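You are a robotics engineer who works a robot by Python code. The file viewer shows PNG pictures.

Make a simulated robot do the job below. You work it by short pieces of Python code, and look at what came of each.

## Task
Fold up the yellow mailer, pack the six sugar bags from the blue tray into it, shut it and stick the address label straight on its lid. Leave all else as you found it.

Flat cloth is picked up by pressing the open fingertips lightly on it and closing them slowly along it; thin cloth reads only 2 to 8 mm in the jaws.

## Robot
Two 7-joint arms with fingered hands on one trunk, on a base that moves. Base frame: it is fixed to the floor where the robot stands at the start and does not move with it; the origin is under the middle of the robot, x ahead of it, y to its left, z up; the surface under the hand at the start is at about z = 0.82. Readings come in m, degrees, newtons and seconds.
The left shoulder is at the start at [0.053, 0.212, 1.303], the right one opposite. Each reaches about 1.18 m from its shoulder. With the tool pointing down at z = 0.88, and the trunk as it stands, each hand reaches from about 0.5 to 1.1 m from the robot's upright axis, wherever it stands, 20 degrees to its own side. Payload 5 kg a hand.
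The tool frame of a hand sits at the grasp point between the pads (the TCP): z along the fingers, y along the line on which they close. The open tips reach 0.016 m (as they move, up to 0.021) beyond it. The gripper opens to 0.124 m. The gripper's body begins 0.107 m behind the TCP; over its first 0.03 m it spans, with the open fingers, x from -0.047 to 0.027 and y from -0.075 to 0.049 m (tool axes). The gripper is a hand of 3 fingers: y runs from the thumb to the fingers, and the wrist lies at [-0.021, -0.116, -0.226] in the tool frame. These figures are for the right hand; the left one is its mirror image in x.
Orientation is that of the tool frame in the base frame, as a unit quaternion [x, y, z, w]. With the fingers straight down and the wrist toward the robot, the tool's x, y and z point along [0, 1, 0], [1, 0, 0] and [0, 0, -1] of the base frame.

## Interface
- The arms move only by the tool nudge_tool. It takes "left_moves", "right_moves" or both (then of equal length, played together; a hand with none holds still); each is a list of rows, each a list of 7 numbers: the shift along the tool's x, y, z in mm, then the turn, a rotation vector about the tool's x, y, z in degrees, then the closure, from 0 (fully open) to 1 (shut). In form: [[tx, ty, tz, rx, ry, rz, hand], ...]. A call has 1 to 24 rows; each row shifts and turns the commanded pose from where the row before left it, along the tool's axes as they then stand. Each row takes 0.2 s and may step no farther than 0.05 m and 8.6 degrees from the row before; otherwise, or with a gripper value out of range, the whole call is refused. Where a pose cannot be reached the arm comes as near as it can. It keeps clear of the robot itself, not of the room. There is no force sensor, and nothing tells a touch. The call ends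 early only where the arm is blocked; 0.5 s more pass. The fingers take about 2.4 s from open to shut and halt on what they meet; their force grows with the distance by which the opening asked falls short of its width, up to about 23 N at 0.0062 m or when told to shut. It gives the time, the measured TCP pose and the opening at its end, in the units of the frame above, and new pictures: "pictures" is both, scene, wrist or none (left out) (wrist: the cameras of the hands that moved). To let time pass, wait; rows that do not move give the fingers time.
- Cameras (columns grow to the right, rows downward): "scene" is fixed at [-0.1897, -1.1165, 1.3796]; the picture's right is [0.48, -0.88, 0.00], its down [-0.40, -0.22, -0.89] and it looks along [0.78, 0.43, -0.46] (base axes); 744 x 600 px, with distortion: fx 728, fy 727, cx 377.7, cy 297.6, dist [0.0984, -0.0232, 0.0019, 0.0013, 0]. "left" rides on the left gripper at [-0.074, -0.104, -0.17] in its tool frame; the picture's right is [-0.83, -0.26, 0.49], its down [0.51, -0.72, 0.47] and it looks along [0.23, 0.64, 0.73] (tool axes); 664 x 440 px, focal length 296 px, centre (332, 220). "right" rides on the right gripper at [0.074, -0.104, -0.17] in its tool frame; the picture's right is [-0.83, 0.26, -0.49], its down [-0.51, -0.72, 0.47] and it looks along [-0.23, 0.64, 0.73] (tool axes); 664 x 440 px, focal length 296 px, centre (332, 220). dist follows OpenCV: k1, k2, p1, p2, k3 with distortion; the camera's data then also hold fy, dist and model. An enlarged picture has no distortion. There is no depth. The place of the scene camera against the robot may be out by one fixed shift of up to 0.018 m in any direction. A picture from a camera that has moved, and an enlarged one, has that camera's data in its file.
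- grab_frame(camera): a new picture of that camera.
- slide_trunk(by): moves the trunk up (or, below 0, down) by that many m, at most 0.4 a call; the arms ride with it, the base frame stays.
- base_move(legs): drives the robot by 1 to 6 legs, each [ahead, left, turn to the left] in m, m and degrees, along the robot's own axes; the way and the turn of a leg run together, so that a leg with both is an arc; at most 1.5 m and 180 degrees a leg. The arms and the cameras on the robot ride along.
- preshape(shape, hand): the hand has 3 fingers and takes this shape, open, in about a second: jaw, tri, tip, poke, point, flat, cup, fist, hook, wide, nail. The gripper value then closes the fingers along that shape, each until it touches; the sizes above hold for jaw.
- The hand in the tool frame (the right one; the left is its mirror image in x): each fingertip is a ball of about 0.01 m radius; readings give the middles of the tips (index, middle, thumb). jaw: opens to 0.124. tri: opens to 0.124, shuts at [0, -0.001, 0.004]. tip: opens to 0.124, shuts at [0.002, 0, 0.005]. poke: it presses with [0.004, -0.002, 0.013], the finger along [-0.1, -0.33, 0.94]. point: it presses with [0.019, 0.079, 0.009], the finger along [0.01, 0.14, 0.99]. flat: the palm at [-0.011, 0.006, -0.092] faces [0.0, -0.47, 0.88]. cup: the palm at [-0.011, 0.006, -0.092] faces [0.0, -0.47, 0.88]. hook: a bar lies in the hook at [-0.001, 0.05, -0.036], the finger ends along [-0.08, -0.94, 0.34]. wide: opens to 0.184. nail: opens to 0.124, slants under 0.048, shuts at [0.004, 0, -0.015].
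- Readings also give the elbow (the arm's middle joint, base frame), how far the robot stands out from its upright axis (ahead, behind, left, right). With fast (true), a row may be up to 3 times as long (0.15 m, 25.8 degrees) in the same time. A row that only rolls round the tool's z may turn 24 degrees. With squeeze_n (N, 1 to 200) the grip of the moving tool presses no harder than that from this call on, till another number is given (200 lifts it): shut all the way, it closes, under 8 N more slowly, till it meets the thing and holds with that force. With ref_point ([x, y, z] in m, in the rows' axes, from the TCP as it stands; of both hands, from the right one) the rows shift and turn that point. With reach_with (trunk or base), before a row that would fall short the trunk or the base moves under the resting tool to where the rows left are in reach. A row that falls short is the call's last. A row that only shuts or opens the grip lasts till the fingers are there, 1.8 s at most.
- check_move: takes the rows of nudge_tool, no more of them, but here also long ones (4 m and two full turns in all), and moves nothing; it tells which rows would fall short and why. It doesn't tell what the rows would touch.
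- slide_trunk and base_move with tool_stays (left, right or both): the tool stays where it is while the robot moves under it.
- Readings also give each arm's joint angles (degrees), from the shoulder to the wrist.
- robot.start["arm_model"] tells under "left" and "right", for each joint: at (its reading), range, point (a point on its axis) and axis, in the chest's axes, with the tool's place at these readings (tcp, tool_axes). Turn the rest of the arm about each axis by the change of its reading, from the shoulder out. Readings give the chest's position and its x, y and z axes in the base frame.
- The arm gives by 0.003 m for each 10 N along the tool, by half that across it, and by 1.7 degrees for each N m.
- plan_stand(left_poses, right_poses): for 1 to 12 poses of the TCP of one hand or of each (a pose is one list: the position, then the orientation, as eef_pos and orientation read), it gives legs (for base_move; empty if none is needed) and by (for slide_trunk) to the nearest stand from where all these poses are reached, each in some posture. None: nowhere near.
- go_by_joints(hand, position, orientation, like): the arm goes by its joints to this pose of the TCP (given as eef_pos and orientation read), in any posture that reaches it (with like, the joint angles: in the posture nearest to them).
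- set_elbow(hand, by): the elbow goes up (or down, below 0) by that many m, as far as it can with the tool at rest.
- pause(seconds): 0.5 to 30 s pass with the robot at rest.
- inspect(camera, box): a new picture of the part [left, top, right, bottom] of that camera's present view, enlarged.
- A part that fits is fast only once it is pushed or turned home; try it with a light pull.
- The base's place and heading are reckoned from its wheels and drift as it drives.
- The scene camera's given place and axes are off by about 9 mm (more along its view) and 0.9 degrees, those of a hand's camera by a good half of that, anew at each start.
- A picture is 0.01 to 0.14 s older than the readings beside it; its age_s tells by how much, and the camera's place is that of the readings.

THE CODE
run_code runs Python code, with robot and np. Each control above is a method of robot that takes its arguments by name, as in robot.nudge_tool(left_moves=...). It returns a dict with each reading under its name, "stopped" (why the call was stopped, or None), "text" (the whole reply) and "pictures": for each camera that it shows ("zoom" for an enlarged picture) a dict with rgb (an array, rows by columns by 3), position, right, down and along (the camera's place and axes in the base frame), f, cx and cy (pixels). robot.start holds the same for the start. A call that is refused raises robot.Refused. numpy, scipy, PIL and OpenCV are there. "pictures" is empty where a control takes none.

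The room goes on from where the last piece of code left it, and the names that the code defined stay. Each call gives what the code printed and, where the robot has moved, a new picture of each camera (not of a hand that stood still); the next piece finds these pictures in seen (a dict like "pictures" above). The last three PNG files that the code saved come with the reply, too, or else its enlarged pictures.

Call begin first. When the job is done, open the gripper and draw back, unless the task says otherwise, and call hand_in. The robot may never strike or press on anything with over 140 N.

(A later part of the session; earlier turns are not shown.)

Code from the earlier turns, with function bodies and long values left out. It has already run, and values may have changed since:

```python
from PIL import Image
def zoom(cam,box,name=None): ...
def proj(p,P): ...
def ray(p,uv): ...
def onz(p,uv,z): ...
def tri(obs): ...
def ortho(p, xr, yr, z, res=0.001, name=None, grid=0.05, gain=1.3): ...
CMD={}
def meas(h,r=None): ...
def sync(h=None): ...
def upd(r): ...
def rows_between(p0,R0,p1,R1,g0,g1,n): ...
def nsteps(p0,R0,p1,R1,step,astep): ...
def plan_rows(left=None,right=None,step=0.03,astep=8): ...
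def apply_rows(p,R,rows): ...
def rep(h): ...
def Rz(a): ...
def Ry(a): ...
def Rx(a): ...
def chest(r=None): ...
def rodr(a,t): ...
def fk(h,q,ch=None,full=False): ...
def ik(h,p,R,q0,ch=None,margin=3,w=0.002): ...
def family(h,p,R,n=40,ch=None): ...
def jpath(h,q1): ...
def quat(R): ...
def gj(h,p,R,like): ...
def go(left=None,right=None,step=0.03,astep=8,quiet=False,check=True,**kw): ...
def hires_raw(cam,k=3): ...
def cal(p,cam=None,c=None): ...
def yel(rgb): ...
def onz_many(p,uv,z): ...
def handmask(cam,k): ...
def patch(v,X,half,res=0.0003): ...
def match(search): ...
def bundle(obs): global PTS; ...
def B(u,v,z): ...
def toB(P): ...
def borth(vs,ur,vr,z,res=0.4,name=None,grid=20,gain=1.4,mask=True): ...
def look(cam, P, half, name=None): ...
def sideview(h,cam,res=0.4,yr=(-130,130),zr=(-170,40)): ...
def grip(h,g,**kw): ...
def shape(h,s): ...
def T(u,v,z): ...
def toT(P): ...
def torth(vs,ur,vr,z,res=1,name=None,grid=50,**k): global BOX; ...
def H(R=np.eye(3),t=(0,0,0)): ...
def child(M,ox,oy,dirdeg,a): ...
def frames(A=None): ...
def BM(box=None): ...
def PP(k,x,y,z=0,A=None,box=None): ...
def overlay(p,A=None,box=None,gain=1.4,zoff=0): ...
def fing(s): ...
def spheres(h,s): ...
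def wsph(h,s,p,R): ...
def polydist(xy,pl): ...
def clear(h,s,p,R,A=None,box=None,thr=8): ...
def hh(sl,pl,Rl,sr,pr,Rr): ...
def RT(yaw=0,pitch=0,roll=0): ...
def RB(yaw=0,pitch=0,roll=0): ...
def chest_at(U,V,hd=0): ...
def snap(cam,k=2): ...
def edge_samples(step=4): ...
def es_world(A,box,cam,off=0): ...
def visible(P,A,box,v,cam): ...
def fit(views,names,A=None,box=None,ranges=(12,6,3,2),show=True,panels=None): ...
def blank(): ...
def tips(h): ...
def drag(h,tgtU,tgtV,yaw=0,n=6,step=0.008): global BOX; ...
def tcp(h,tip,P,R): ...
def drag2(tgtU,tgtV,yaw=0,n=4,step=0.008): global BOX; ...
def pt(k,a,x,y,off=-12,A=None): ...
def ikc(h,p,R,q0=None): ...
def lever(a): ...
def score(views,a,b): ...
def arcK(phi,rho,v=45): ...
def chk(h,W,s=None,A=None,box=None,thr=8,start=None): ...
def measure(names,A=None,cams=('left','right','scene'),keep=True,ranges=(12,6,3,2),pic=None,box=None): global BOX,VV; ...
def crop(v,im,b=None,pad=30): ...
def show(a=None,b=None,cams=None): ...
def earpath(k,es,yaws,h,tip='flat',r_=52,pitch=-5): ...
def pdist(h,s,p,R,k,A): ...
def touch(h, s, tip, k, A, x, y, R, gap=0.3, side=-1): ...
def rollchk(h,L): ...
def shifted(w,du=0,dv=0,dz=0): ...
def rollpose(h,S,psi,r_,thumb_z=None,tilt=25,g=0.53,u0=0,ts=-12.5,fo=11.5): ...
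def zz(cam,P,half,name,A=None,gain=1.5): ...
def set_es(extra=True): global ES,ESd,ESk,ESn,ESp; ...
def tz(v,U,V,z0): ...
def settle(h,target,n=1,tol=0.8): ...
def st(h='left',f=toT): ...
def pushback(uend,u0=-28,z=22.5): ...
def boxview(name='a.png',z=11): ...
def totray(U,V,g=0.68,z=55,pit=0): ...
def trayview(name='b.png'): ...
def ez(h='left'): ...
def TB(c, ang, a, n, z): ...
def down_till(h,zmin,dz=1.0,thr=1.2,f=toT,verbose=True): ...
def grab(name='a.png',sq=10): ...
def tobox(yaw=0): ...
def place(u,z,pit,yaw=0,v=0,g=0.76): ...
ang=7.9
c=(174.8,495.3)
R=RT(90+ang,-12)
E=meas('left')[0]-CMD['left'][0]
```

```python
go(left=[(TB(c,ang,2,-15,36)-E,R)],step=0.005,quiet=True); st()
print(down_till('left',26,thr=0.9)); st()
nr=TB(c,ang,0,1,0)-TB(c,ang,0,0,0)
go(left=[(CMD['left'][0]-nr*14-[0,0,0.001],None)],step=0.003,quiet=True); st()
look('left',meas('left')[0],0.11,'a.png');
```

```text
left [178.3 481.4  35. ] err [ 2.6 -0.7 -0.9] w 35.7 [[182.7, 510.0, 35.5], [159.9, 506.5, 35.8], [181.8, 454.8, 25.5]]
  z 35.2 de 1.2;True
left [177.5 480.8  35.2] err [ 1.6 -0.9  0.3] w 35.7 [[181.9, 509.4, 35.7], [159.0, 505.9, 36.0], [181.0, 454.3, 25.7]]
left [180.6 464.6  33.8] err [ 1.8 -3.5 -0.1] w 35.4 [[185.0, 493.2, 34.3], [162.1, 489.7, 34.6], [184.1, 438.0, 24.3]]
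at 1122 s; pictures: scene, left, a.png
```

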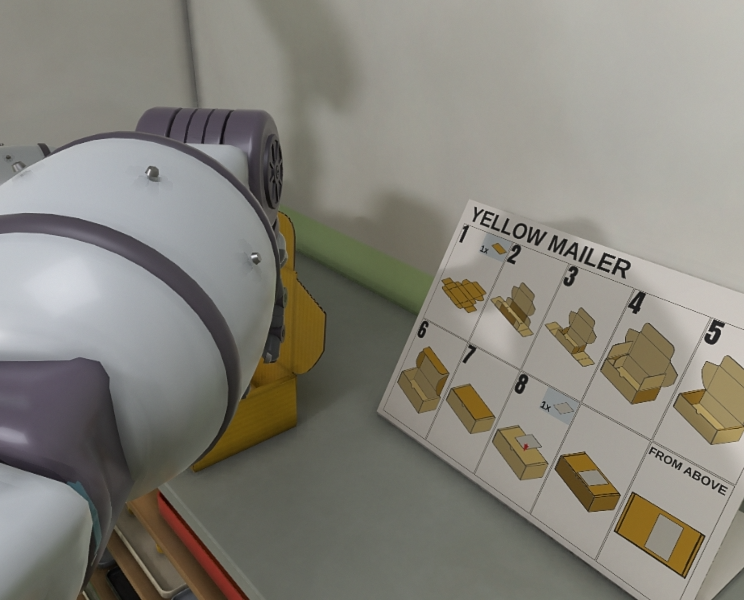

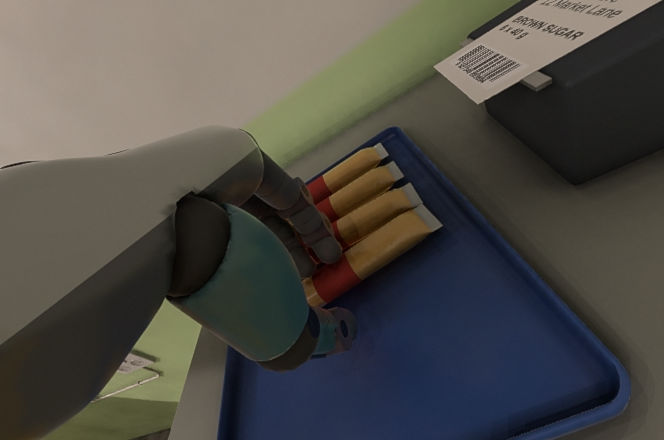

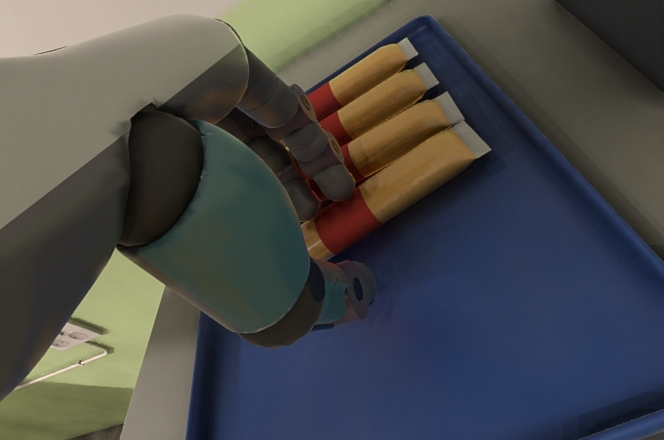

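```python
go(left=[(CMD['left'][0]+[0,0,0.004],None),(TB(c,ang,2,-17,39)-E,R)],step=0.005,quiet=True); st()
trayview();
for z in (34,32,30,28,26.5):
    go(left=[(TB(c,ang,2,-17.5,z)-E,R)],step=0.004,quiet=True); st()
    if ez()>2.0: break
look('left',meas('left')[0],0.11,'a.png');
```

```text
left [179.1 477.8  38.3] err [ 2.5 -2.3 -0.6] w 34.9 [[183.5, 506.4, 38.8], [160.6, 502.9, 39.0], [182.7, 451.3, 28.9]]
left [178.6 477.1  33.3] err [ 1.8 -2.3 -0.6] w 34.9 [[182.9, 505.7, 33.8], [160.1, 502.3, 34.1], [182.0, 450.6, 23.8]]
left [179.1 477.7  30.6] err [ 2.5 -2.  -1.3] w 34.9 [[183.4, 506.3, 31.1], [160.6, 502.8, 31.3], [182.6, 451.1, 21.2]]
left [179.1 477.8  30. ] err [ 2.5 -1.9  0.1] w 34.9 [[183.4, 506.4, 30.5], [160.6, 502.9, 30.8], [182.6, 451.3, 20.5]]
left [177.9 478.   29.4] err [ 1.5 -1.2  1.5] w 34.9 [[182.2, 506.6, 29.9], [159.4, 503.1, 30.1], [181.4, 451.5, 20.0]]
left [178.6 476.9  27.9] err [ 1.8 -2.5  1.5] w 34.9 [[183.0, 505.6, 28.4], [160.1, 502.1, 28.6], [182.2, 450.4, 18.5]]
at 1126 s; pictures: scene, left, b.png, a.png
```

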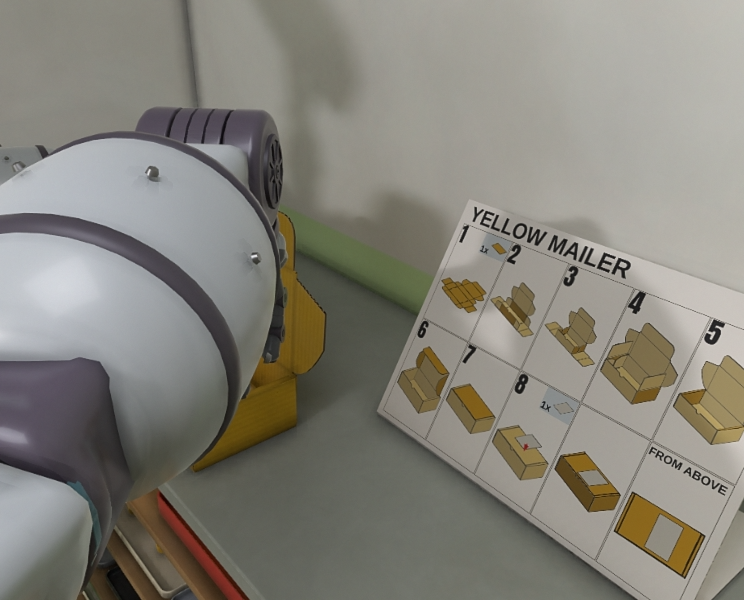

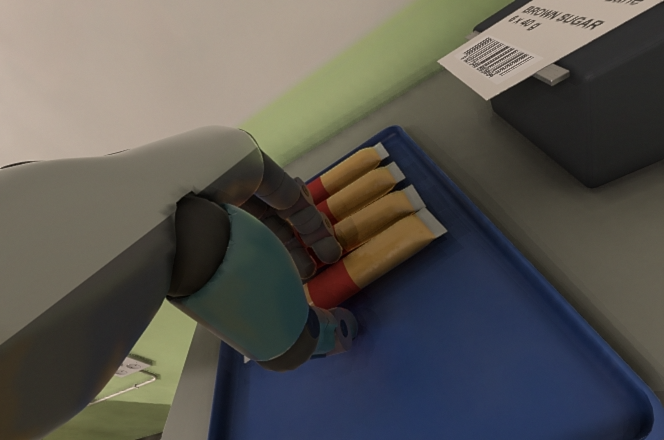

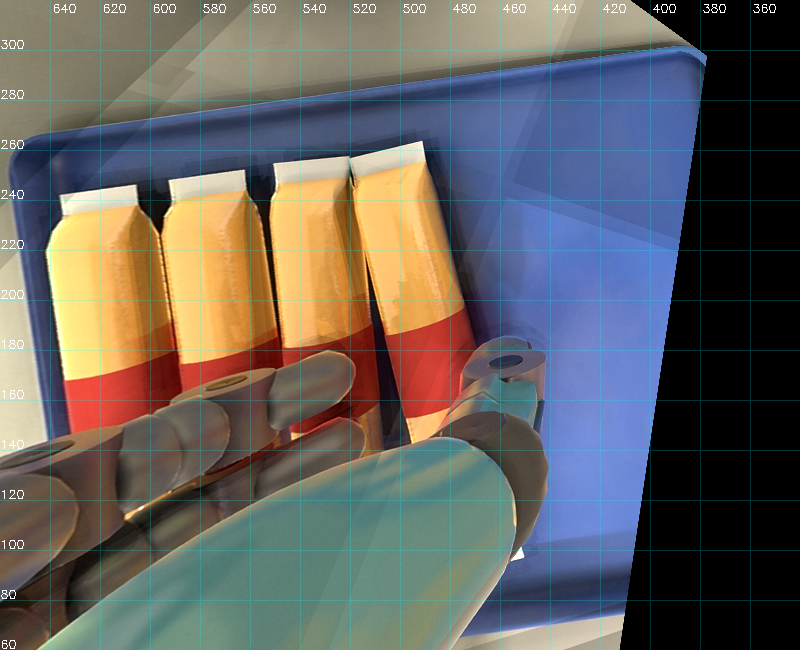

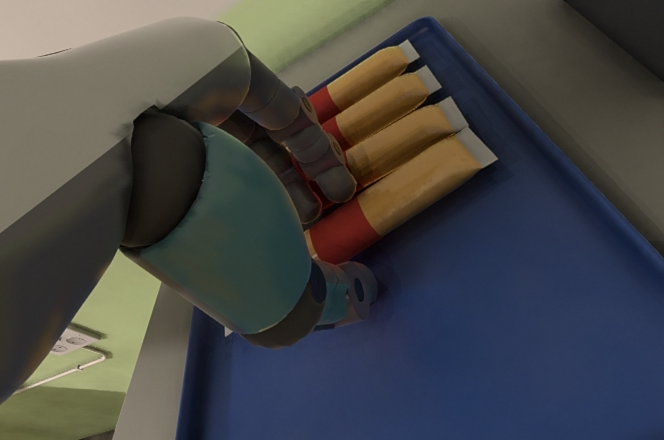

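```python
E=np.array([0.002,-0.0018,0.0005])
go(left=[(TB(c,ang,3,-30,27)-E,RT(90+ang,-11)),(TB(c,ang,4,-48,22.5)-E,RT(90+ang,-3)),(TB(c,ang,4,-54,21.5)-E,RT(90+ang,-1)),(TB(c,ang,4,-50,20.7)-E,RT(90+ang,-1))],step=0.003,astep=2,quiet=True); st()
trayview();
```

```text
left [185.  447.2  21. ] err [ 1.7 -0.7  0.8] w 35.4 [[189.4, 475.4, 16.3], [166.6, 472.1, 16.6], [188.8, 418.2, 16.5]]
at 1130 s; pictures: scene, left, b.png
```

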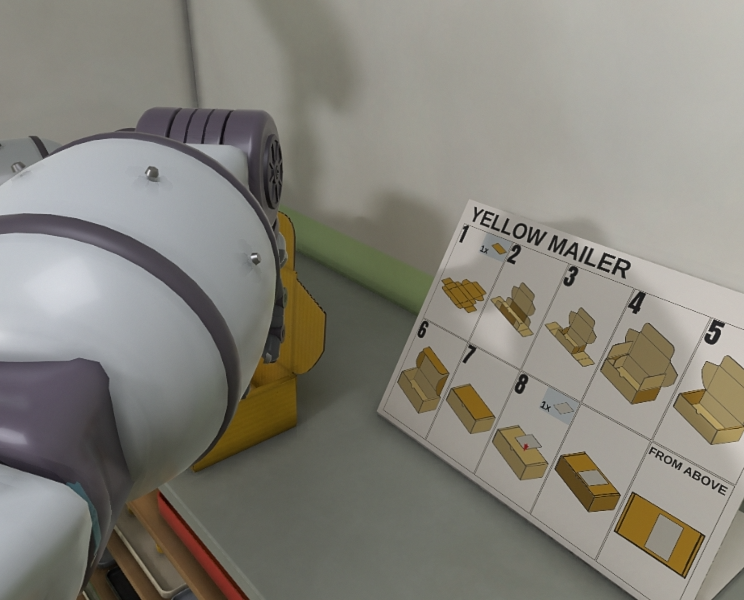

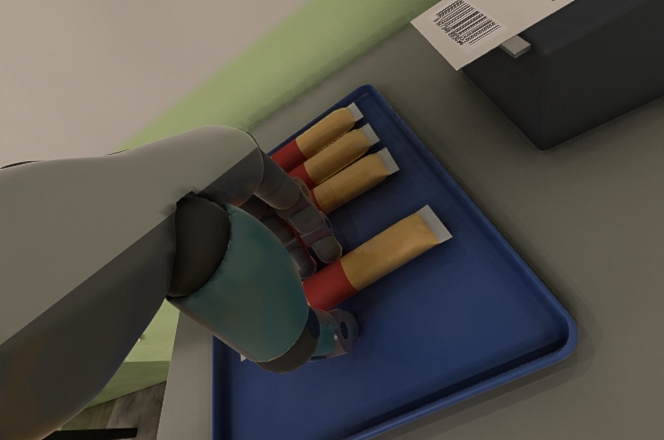

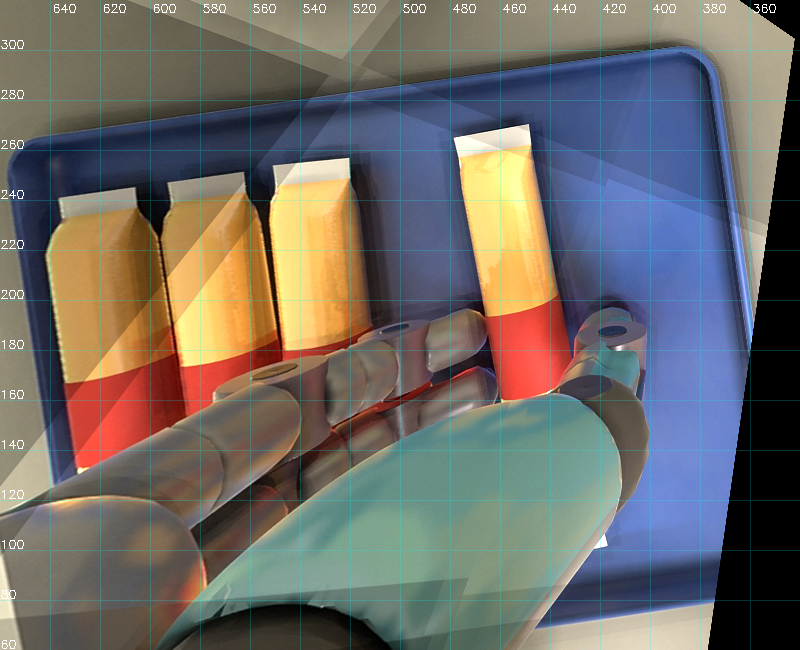

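```python
grab()
```

```text
left [184.9 447.4  21.1] err [ 1.7 -0.5  0.9] w 21.4 [[190.0, 469.6, 15.8], [166.2, 465.1, 16.5], [187.9, 425.7, 17.6]]
left [184.2 446.7  37.9] err [ 0.8 -0.9  1.7] w 21.5 [[189.4, 468.9, 32.6], [165.5, 464.4, 33.4], [187.2, 425.0, 34.3]]
at 1135 s; pictures: scene, left, a.png
```

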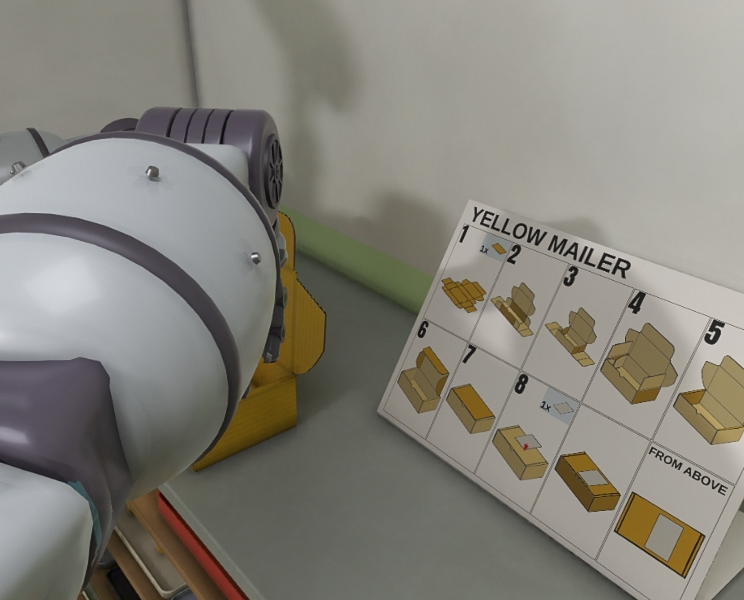

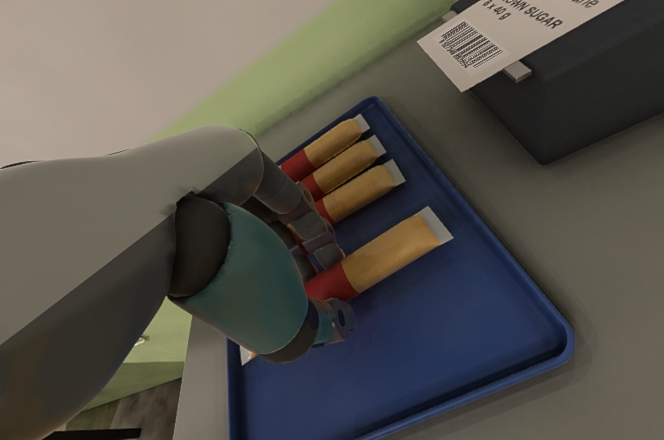

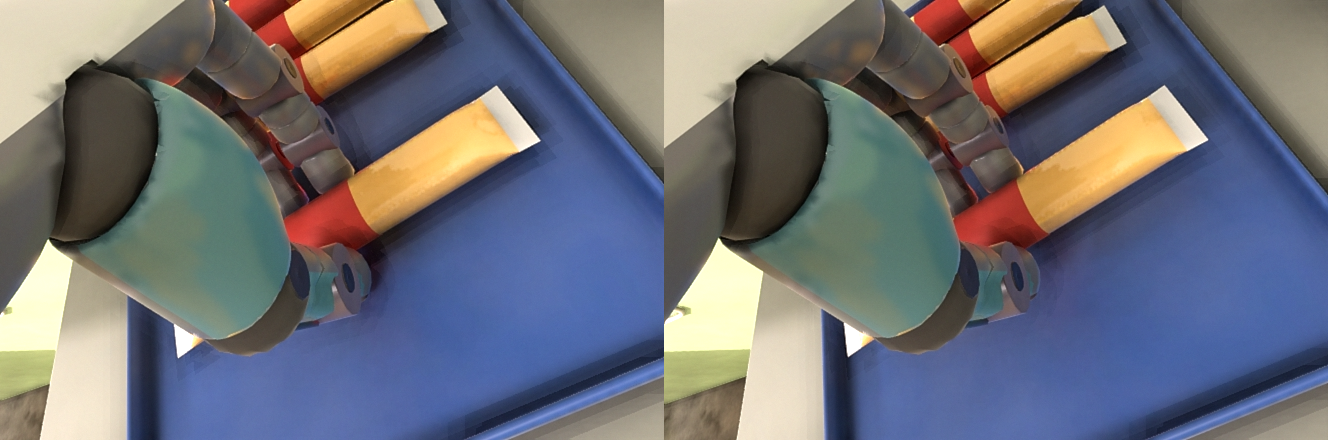

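```python
tobox(-2.7)
place(-6,37,-6,-2.7,-1.5,g=0.77)
```

```text
left [ -0.6   1.9 113.5] err [0.2 2.  1.5] w 21.4 [[20.5, -7.4, 109.7], [20.6, 16.8, 110.3], [-22.2, 3.0, 108.5]]
0 {} hh 122 ik ok [37, 20, -43, 102, 6, -77, 43] [-343, 357, 171]
1 {} hh 128 ik ok [35, 20, -44, 99, 5, -73, 44] [-351, 354, 165]
left [-6.3 -1.3 46.7] err [-0.2  0.3  1.7] w 21.4 [[14.9, -10.6, 43.5], [14.9, 13.6, 44.1], [-27.8, -0.1, 41.1]]
left [-10.4  -1.5  37.8] err [-4.   1.7  2.3] w 21.4 [[9.6, -12.5, 35.3], [9.7, 13.5, 36.0], [-31.9, -0.3, 32.2]]
at 1150 s; pictures: scene, left, a.png
```

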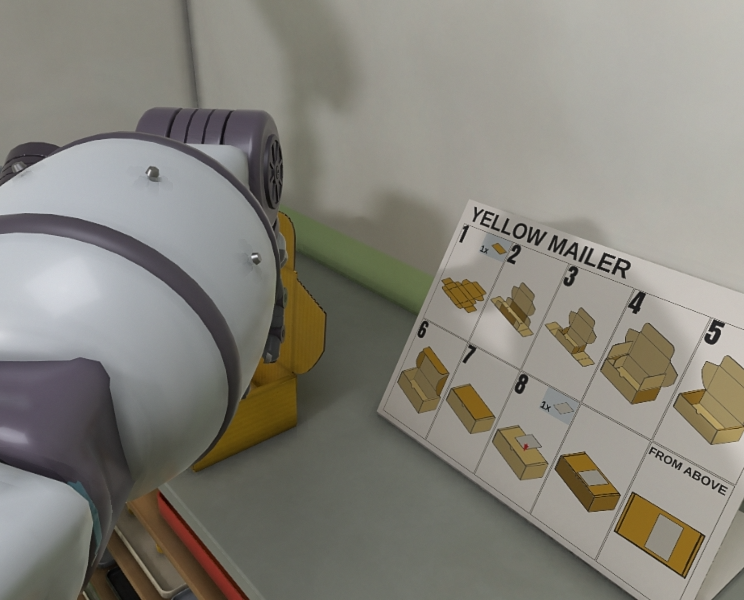

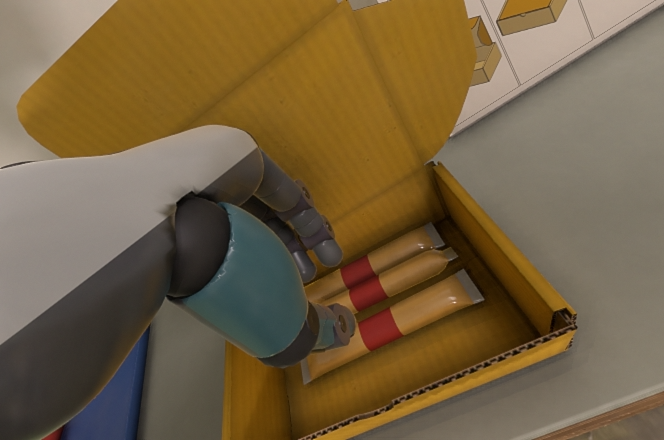

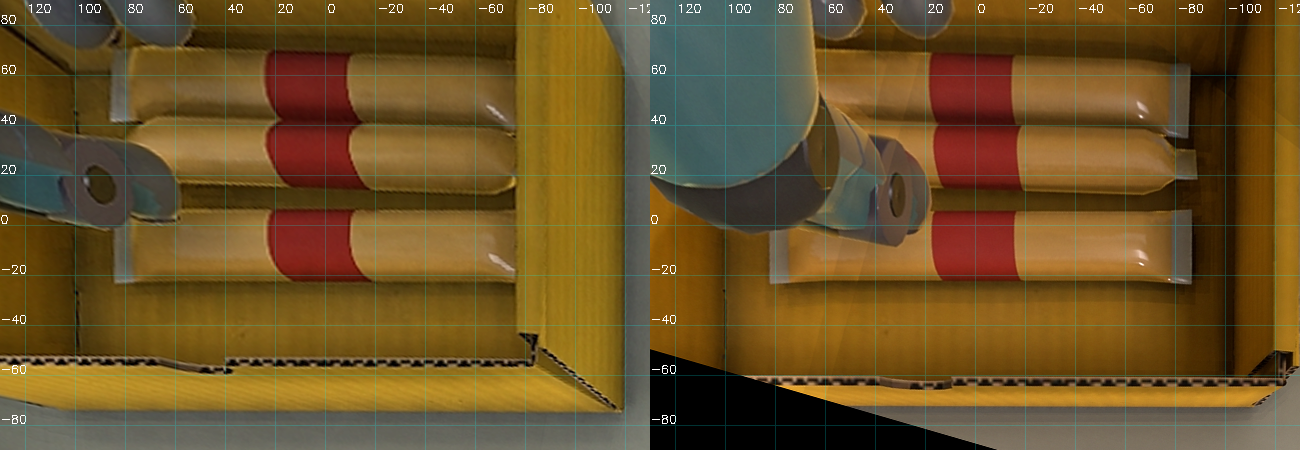

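```python
R=RB(0,-6)
W=[(B(-6,0,60),R),(B(-6,0,37),R)]
chk('left',W,s=('jaw',0.7),thr=8)
chk('left',[(B(8,0,37),R)],s=('jaw',0.75),thr=8,start=W[-1])
go(left=[(B(-6,0,62),R,0.7)],step=0.015,quiet=True)
go(left=[(B(-6,0,37),R)],step=0.005,quiet=True); st('left',toB)
go(left=[(B(4,0,37),R,0.76)],step=0.003,quiet=True); st('left',toB)
go(left=[(B(0,0,60),R),(B(0,0,100),RB(0,-5))],step=0.015,quiet=True); boxview(z=14)
totray(176,510,g=0.72,z=48,pit=-12); trayview();
```

```text
0 {} hh 115 ik ok [36, 19, -43, 101, 4, -77, 45] [-345, 349, 167]
1 {'F': (5.0, 'thumb2')} hh 121 ik ok [35, 19, -44, 99, 3, -75, 46] [-352, 348, 162]
0 {'K': (8.0, 'middle0'), 'L': (6.3, 'middle0')} hh 114 ik ok [36, 19, -44, 97, 4, -74, 45] [-344, 343, 166]
left [-8.1  0.1 39.7] err [-1.9  0.9  2.7] w 36.5 [[19.3, -8.4, 37.7], [20.5, 15.2, 38.1], [-36.9, 0.3, 32.2]]
left [ 2.7 -0.8 38.6] err [-1.5 -0.2  1.6] w 28.7 [[26.8, -10.0, 36.2], [26.9, 13.5, 36.5], [-22.9, -0.2, 31.9]]
left [177.2 509.3  45.9] err [ 0.8 -1.1 -2.1] w 34.4 [[181.8, 537.3, 46.6], [157.0, 534.1, 47.8], [180.9, 482.9, 36.1]]
at 1160 s; pictures: scene, left, a.png, b.png
```

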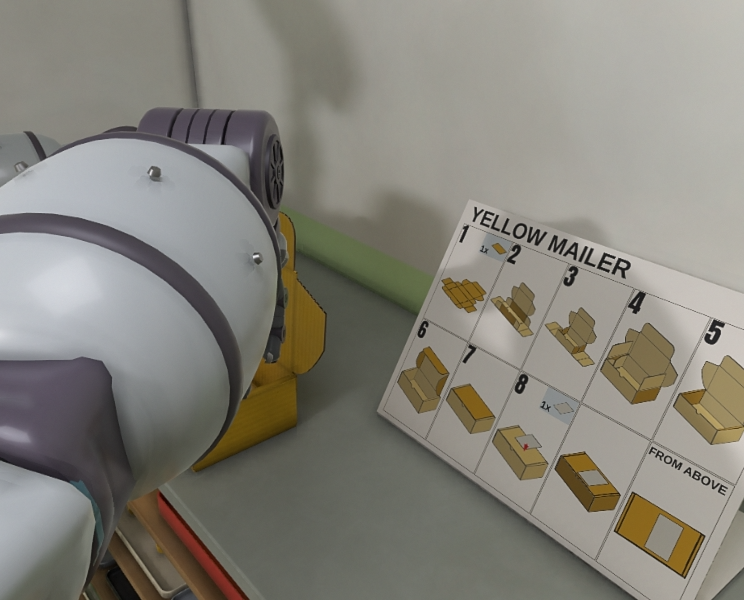

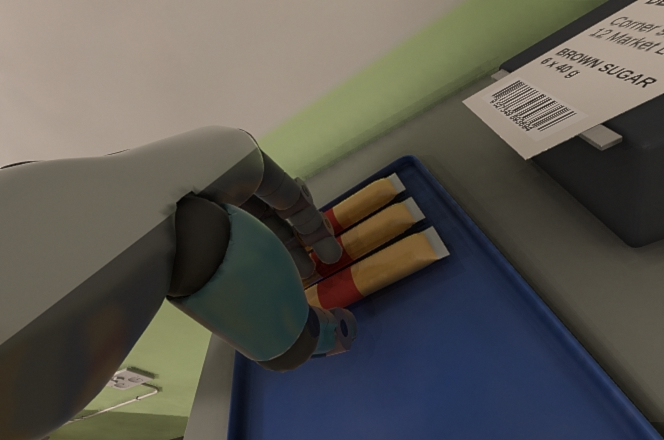

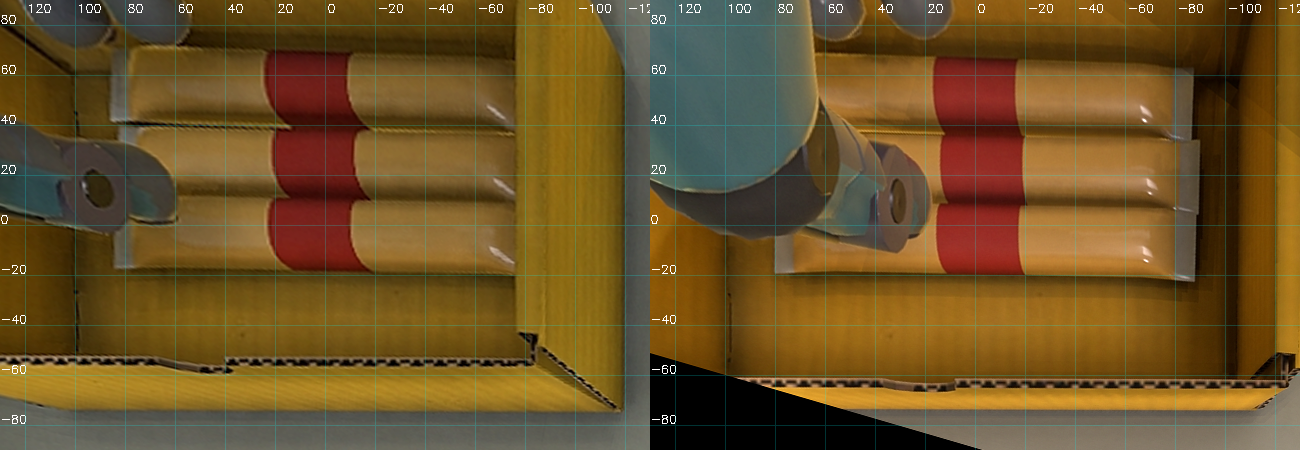

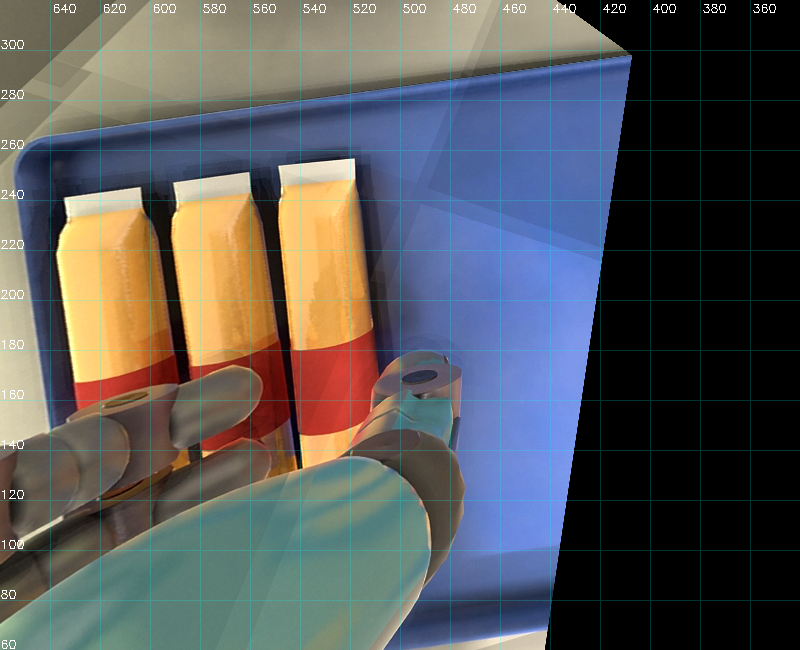

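```python
def drawfree(c,ang,n0=-10,dist=38,zs=(33,30,28)):
    R=RT(90+ang,-12)
    go(left=[(TB(c,ang,3,n0,42),R,0.72)],step=0.012,quiet=True); E=meas('left')[0]-CMD['left'][0]; E[2]=0.0003
    for z in zs:
        go(left=[(TB(c,ang,3,n0,z)-E,R)],step=0.004,quiet=True); st()
        if ez()>2.5: break
    z=toT(meas('left')[0])[2]; z=max(z-1,27)
    go(left=[(TB(c,ang,3,n0-12,z)-E,RT(90+ang,-11)),(TB(c,ang,3,n0-dist+6,22.5)-E,RT(90+ang,-3)),(TB(c,ang,3,n0-dist,21.5)-E,RT(90+ang,-1)),(TB(c,ang,3,n0-dist+4,20.7)-E,RT(90+ang,-1))],step=0.003,astep=2,quiet=True); st()
    trayview()
drawfree((171,523),5.5)
```

```text
left [175.1 511.9  31.5] err [ 1.  -1.  -1.2] w 34.4 [[181.0, 539.7, 32.2], [156.1, 537.6, 33.3], [177.6, 485.4, 21.7]]
left [176.  512.8  28.6] err [ 2.2 -0.5 -1.1] w 34.4 [[182.0, 540.6, 29.3], [157.0, 538.5, 30.4], [178.6, 486.3, 18.8]]
left [175.6 512.7  27.5] err [ 1.7 -0.5 -0.2] w 34.3 [[181.5, 540.4, 28.2], [156.6, 538.3, 29.3], [178.1, 486.1, 17.7]]
left [178.1 476.7  21.6] err [ 0.3 -2.2  1.2] w 34.4 [[184.1, 504.1, 17.1], [159.1, 502.3, 18.1], [180.6, 447.4, 17.0]]
at 1167 s; pictures: scene, left, b.png
```

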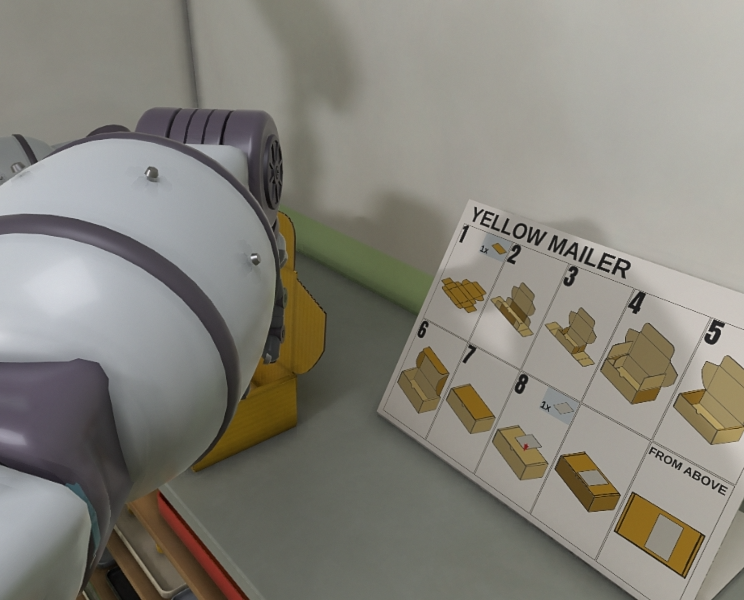

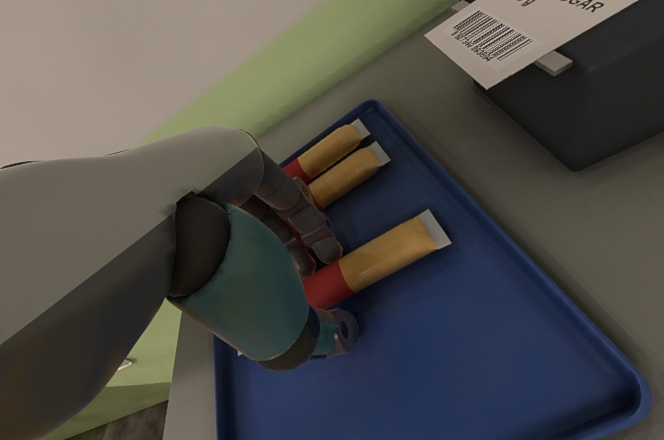

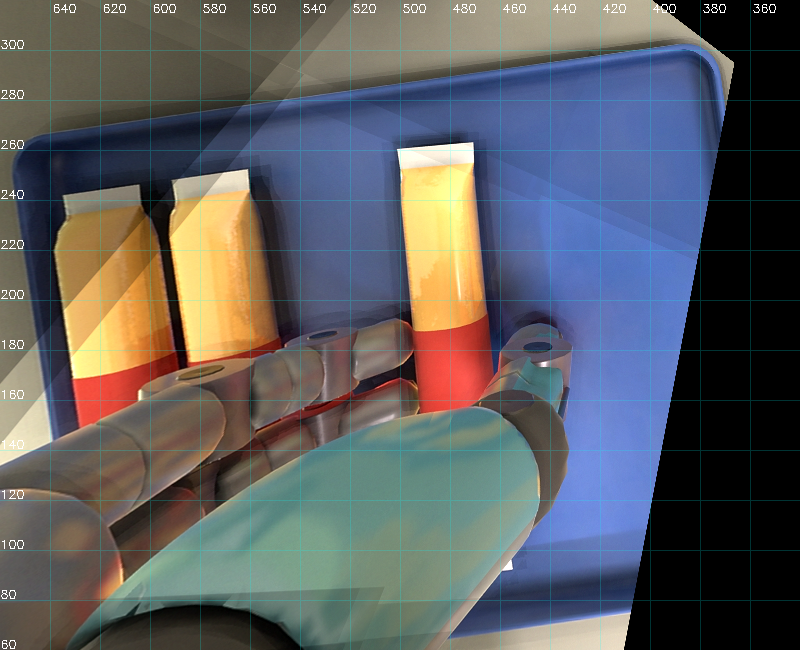

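```python
go(left=[(CMD['left'][0]-[0,0,0.0006],None)],quiet=True)
grab()
for z in(42,48):
  for pit in (10,15,20,25,30):
    ok=[u for u in range(-50,60,1) if not {k:v for k,v in clear('left',('jaw',0.78),B(u,0,z),RB(0,pit),thr=3).items() if k not in('B','table')}]
    C,r,lab=wsph('left',('jaw',0.78),B(-29,0,z),RB(0,pit)); Cb=toB(C)
    d=min((np.hypot(np.maximum(0,abs(Cb[:,0]-ub)-4),Cb[:,2]-14)-r-10.5).min() for ub in(53,24,-4))
    print(z,pit,(ok[0],ok[-1]) if ok else None,'bags %.1f'%d,end=' | ')
```

```text
left [176.6 476.2  21.3] err [-1.3 -2.1  1.5] w 20.4 [[183.5, 495.3, 16.8], [158.9, 493.4, 16.4], [178.7, 454.0, 16.6]]
left [179.2 479.1  33.6] err [ 2.3 -0.4 -2.2] w 20.3 [[186.1, 498.2, 29.2], [161.5, 496.4, 28.8], [181.4, 456.9, 28.7]]
42 10 (-26, 1) bags -1.4 | 42 15 (-30, -2) bags -3.2 | 42 20 (-32, -9) bags -5.0 | 42 25 (-35, -16) bags -6.5 | 42 30 (-36, -23) bags -7.7 | 48 10 (-29, 1) bags 4.6 | 48 15 (-32, -1) bags 2.8 | 48 20 (-33, -8) bags 1.0 | 48 25 (-35, -16) bags -0.5 | 48 30 (-36, -22) bags -1.9 |
at 1172 s; pictures: scene, left, a.png
```

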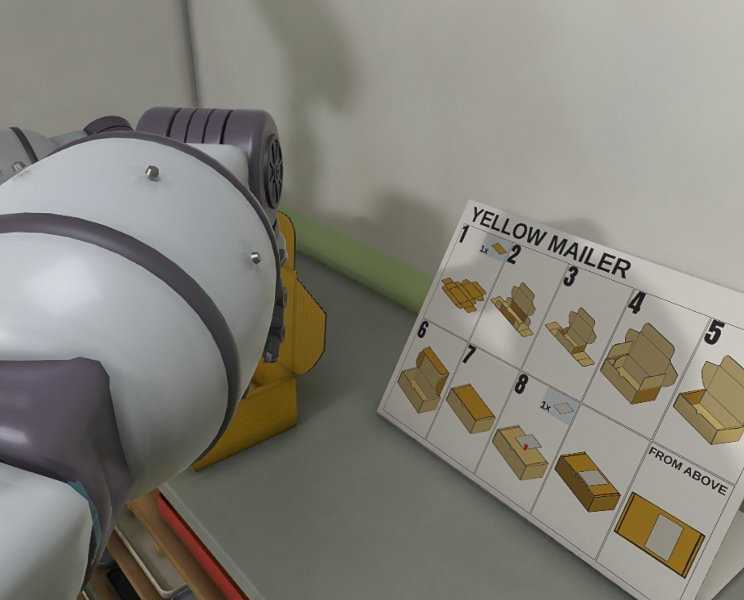

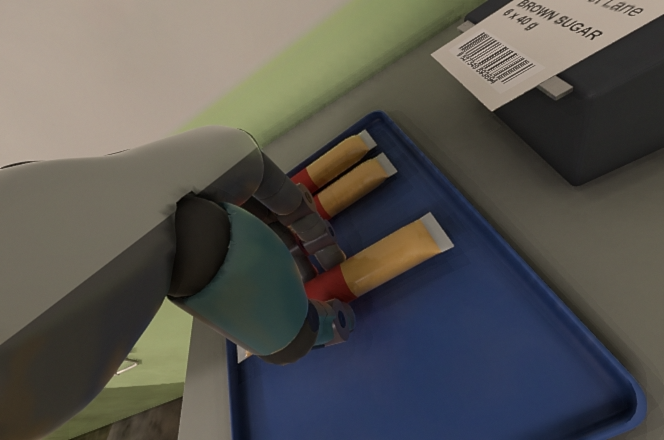

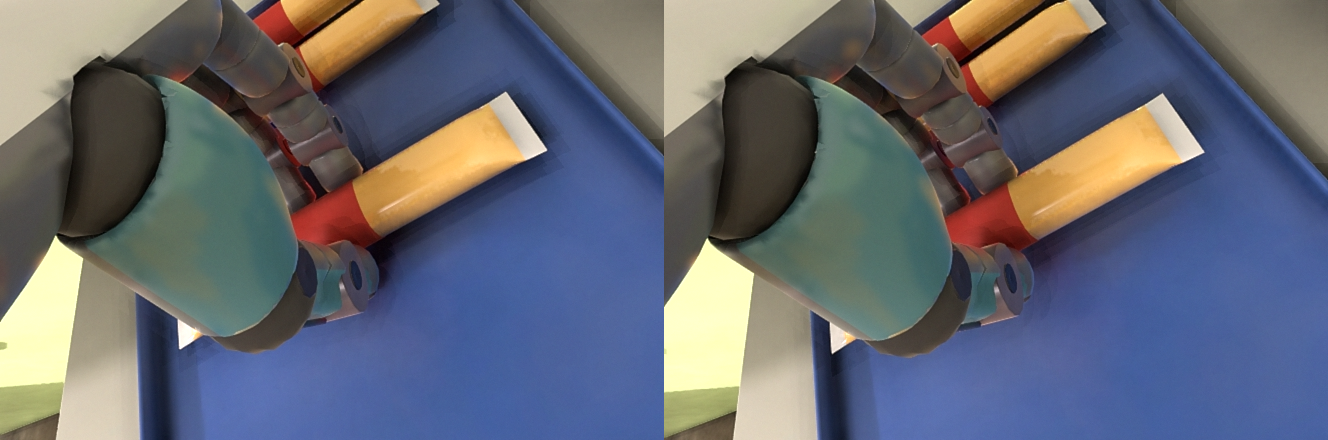

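```python
tobox(-1)
def place(u,z,pit,yaw=0,v=0,g=0.76,du=-4):
    R=RB(yaw,pit)
    chk('left',[(B(u+du,v,z+35),R),(B(u,v,z),R)],thr=5)
    go(left=[(B(u+du,v,z+35),R)],step=0.015,astep=4,quiet=True); e0=ez()
    go(left=[(B(u,v,z+8),R)],step=0.008,quiet=True); st('left',toB)
    for zz_ in (z+5,z+2,z-1.5):
        if ez()>3.2: break
        go(left=[(B(u,v,zz_),R)],step=0.004,quiet=True)
    st('left',toB)
    grip('left',g,squeeze_n=200); upd(robot.pause(seconds=0.5))
    go(left=[(B(u+du,v,z+30),R),(B(0,0,105),RB(0,-5))],step=0.012,astep=5,quiet=True); boxview(z=14)
place(-28,45,13,-1,-1,g=0.78,du=4)
```

```text
left [ -1.2  -0.6 112.8] err [-1.3 -0.   0.8] w 0.0 [[4.9, -9.4, 108.1], [2.0, 15.8, 109.1], [-7.8, -0.3, 109.4]]
0 {} hh 98 ik ok [42, 15, -39, 95, 19, -93, 37] [-302, 317, 187]
1 {} hh 98 ik ok [40, 15, -40, 94, 18, -90, 38] [-315, 318, 177]
left [-31.7   0.   54.6] err [-3.1  2.4  1.6] w 0.0 [[-27.5, -8.8, 48.2], [-29.7, 16.4, 50.1], [-39.1, 0.3, 53.4]]
left [-29.8  -0.2  44.5] err [-1.4  1.4  1. ] w 0.0 [[-25.5, -9.0, 38.1], [-27.8, 16.1, 40.0], [-37.1, 0.0, 43.3]]
at 1188 s; pictures: scene, left, a.png
```

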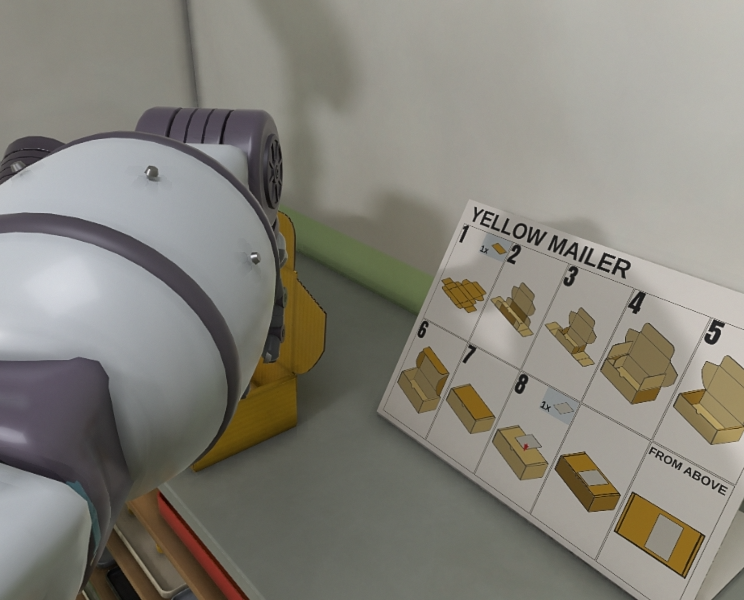

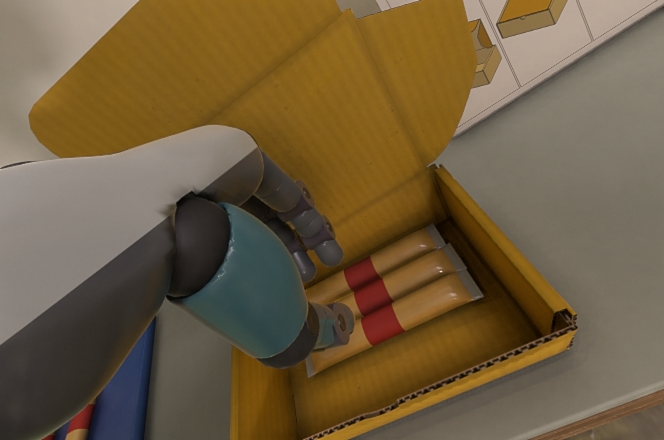

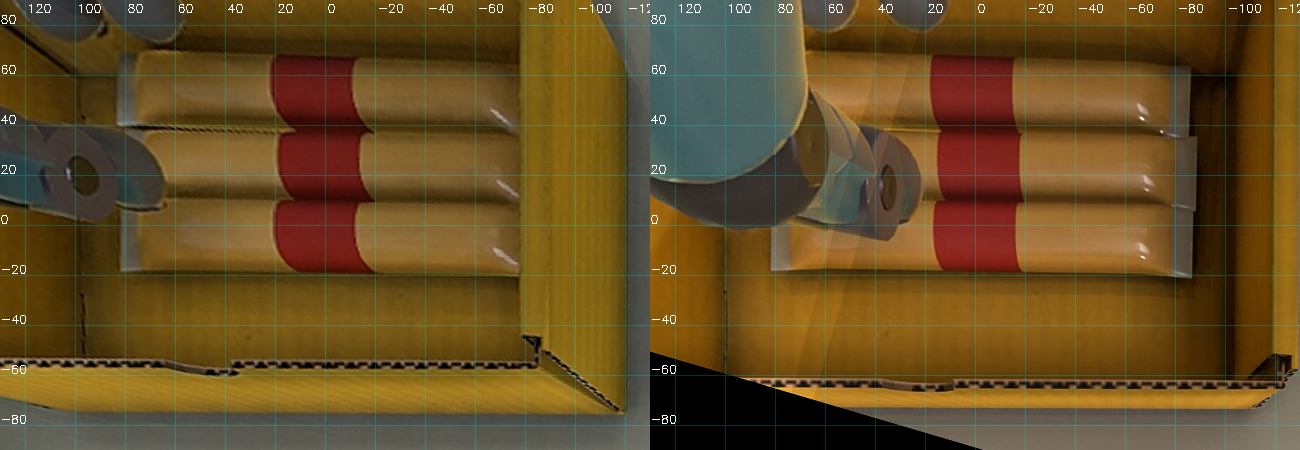

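```python
go(left=[(B(0,0,120),RB(0),0.72),(B(-10,220,130),RB(5)),(T(130,400,130),RT(50))],step=0.035,quiet=True)
v=snap('left',2); Image.fromarray(np.clip(v['rgb']*1.4,0,255).astype(np.uint8)).save('a.png')
v2=snap('right',2); Image.fromarray(v2['rgb']).save('c.png')
torth([v],(20,340),(260,680),14,0.5,'b.png',grid=20,gain=1.8);
```

```text
at 1191 s; pictures: scene, left, a.png, c.png, b.png
```

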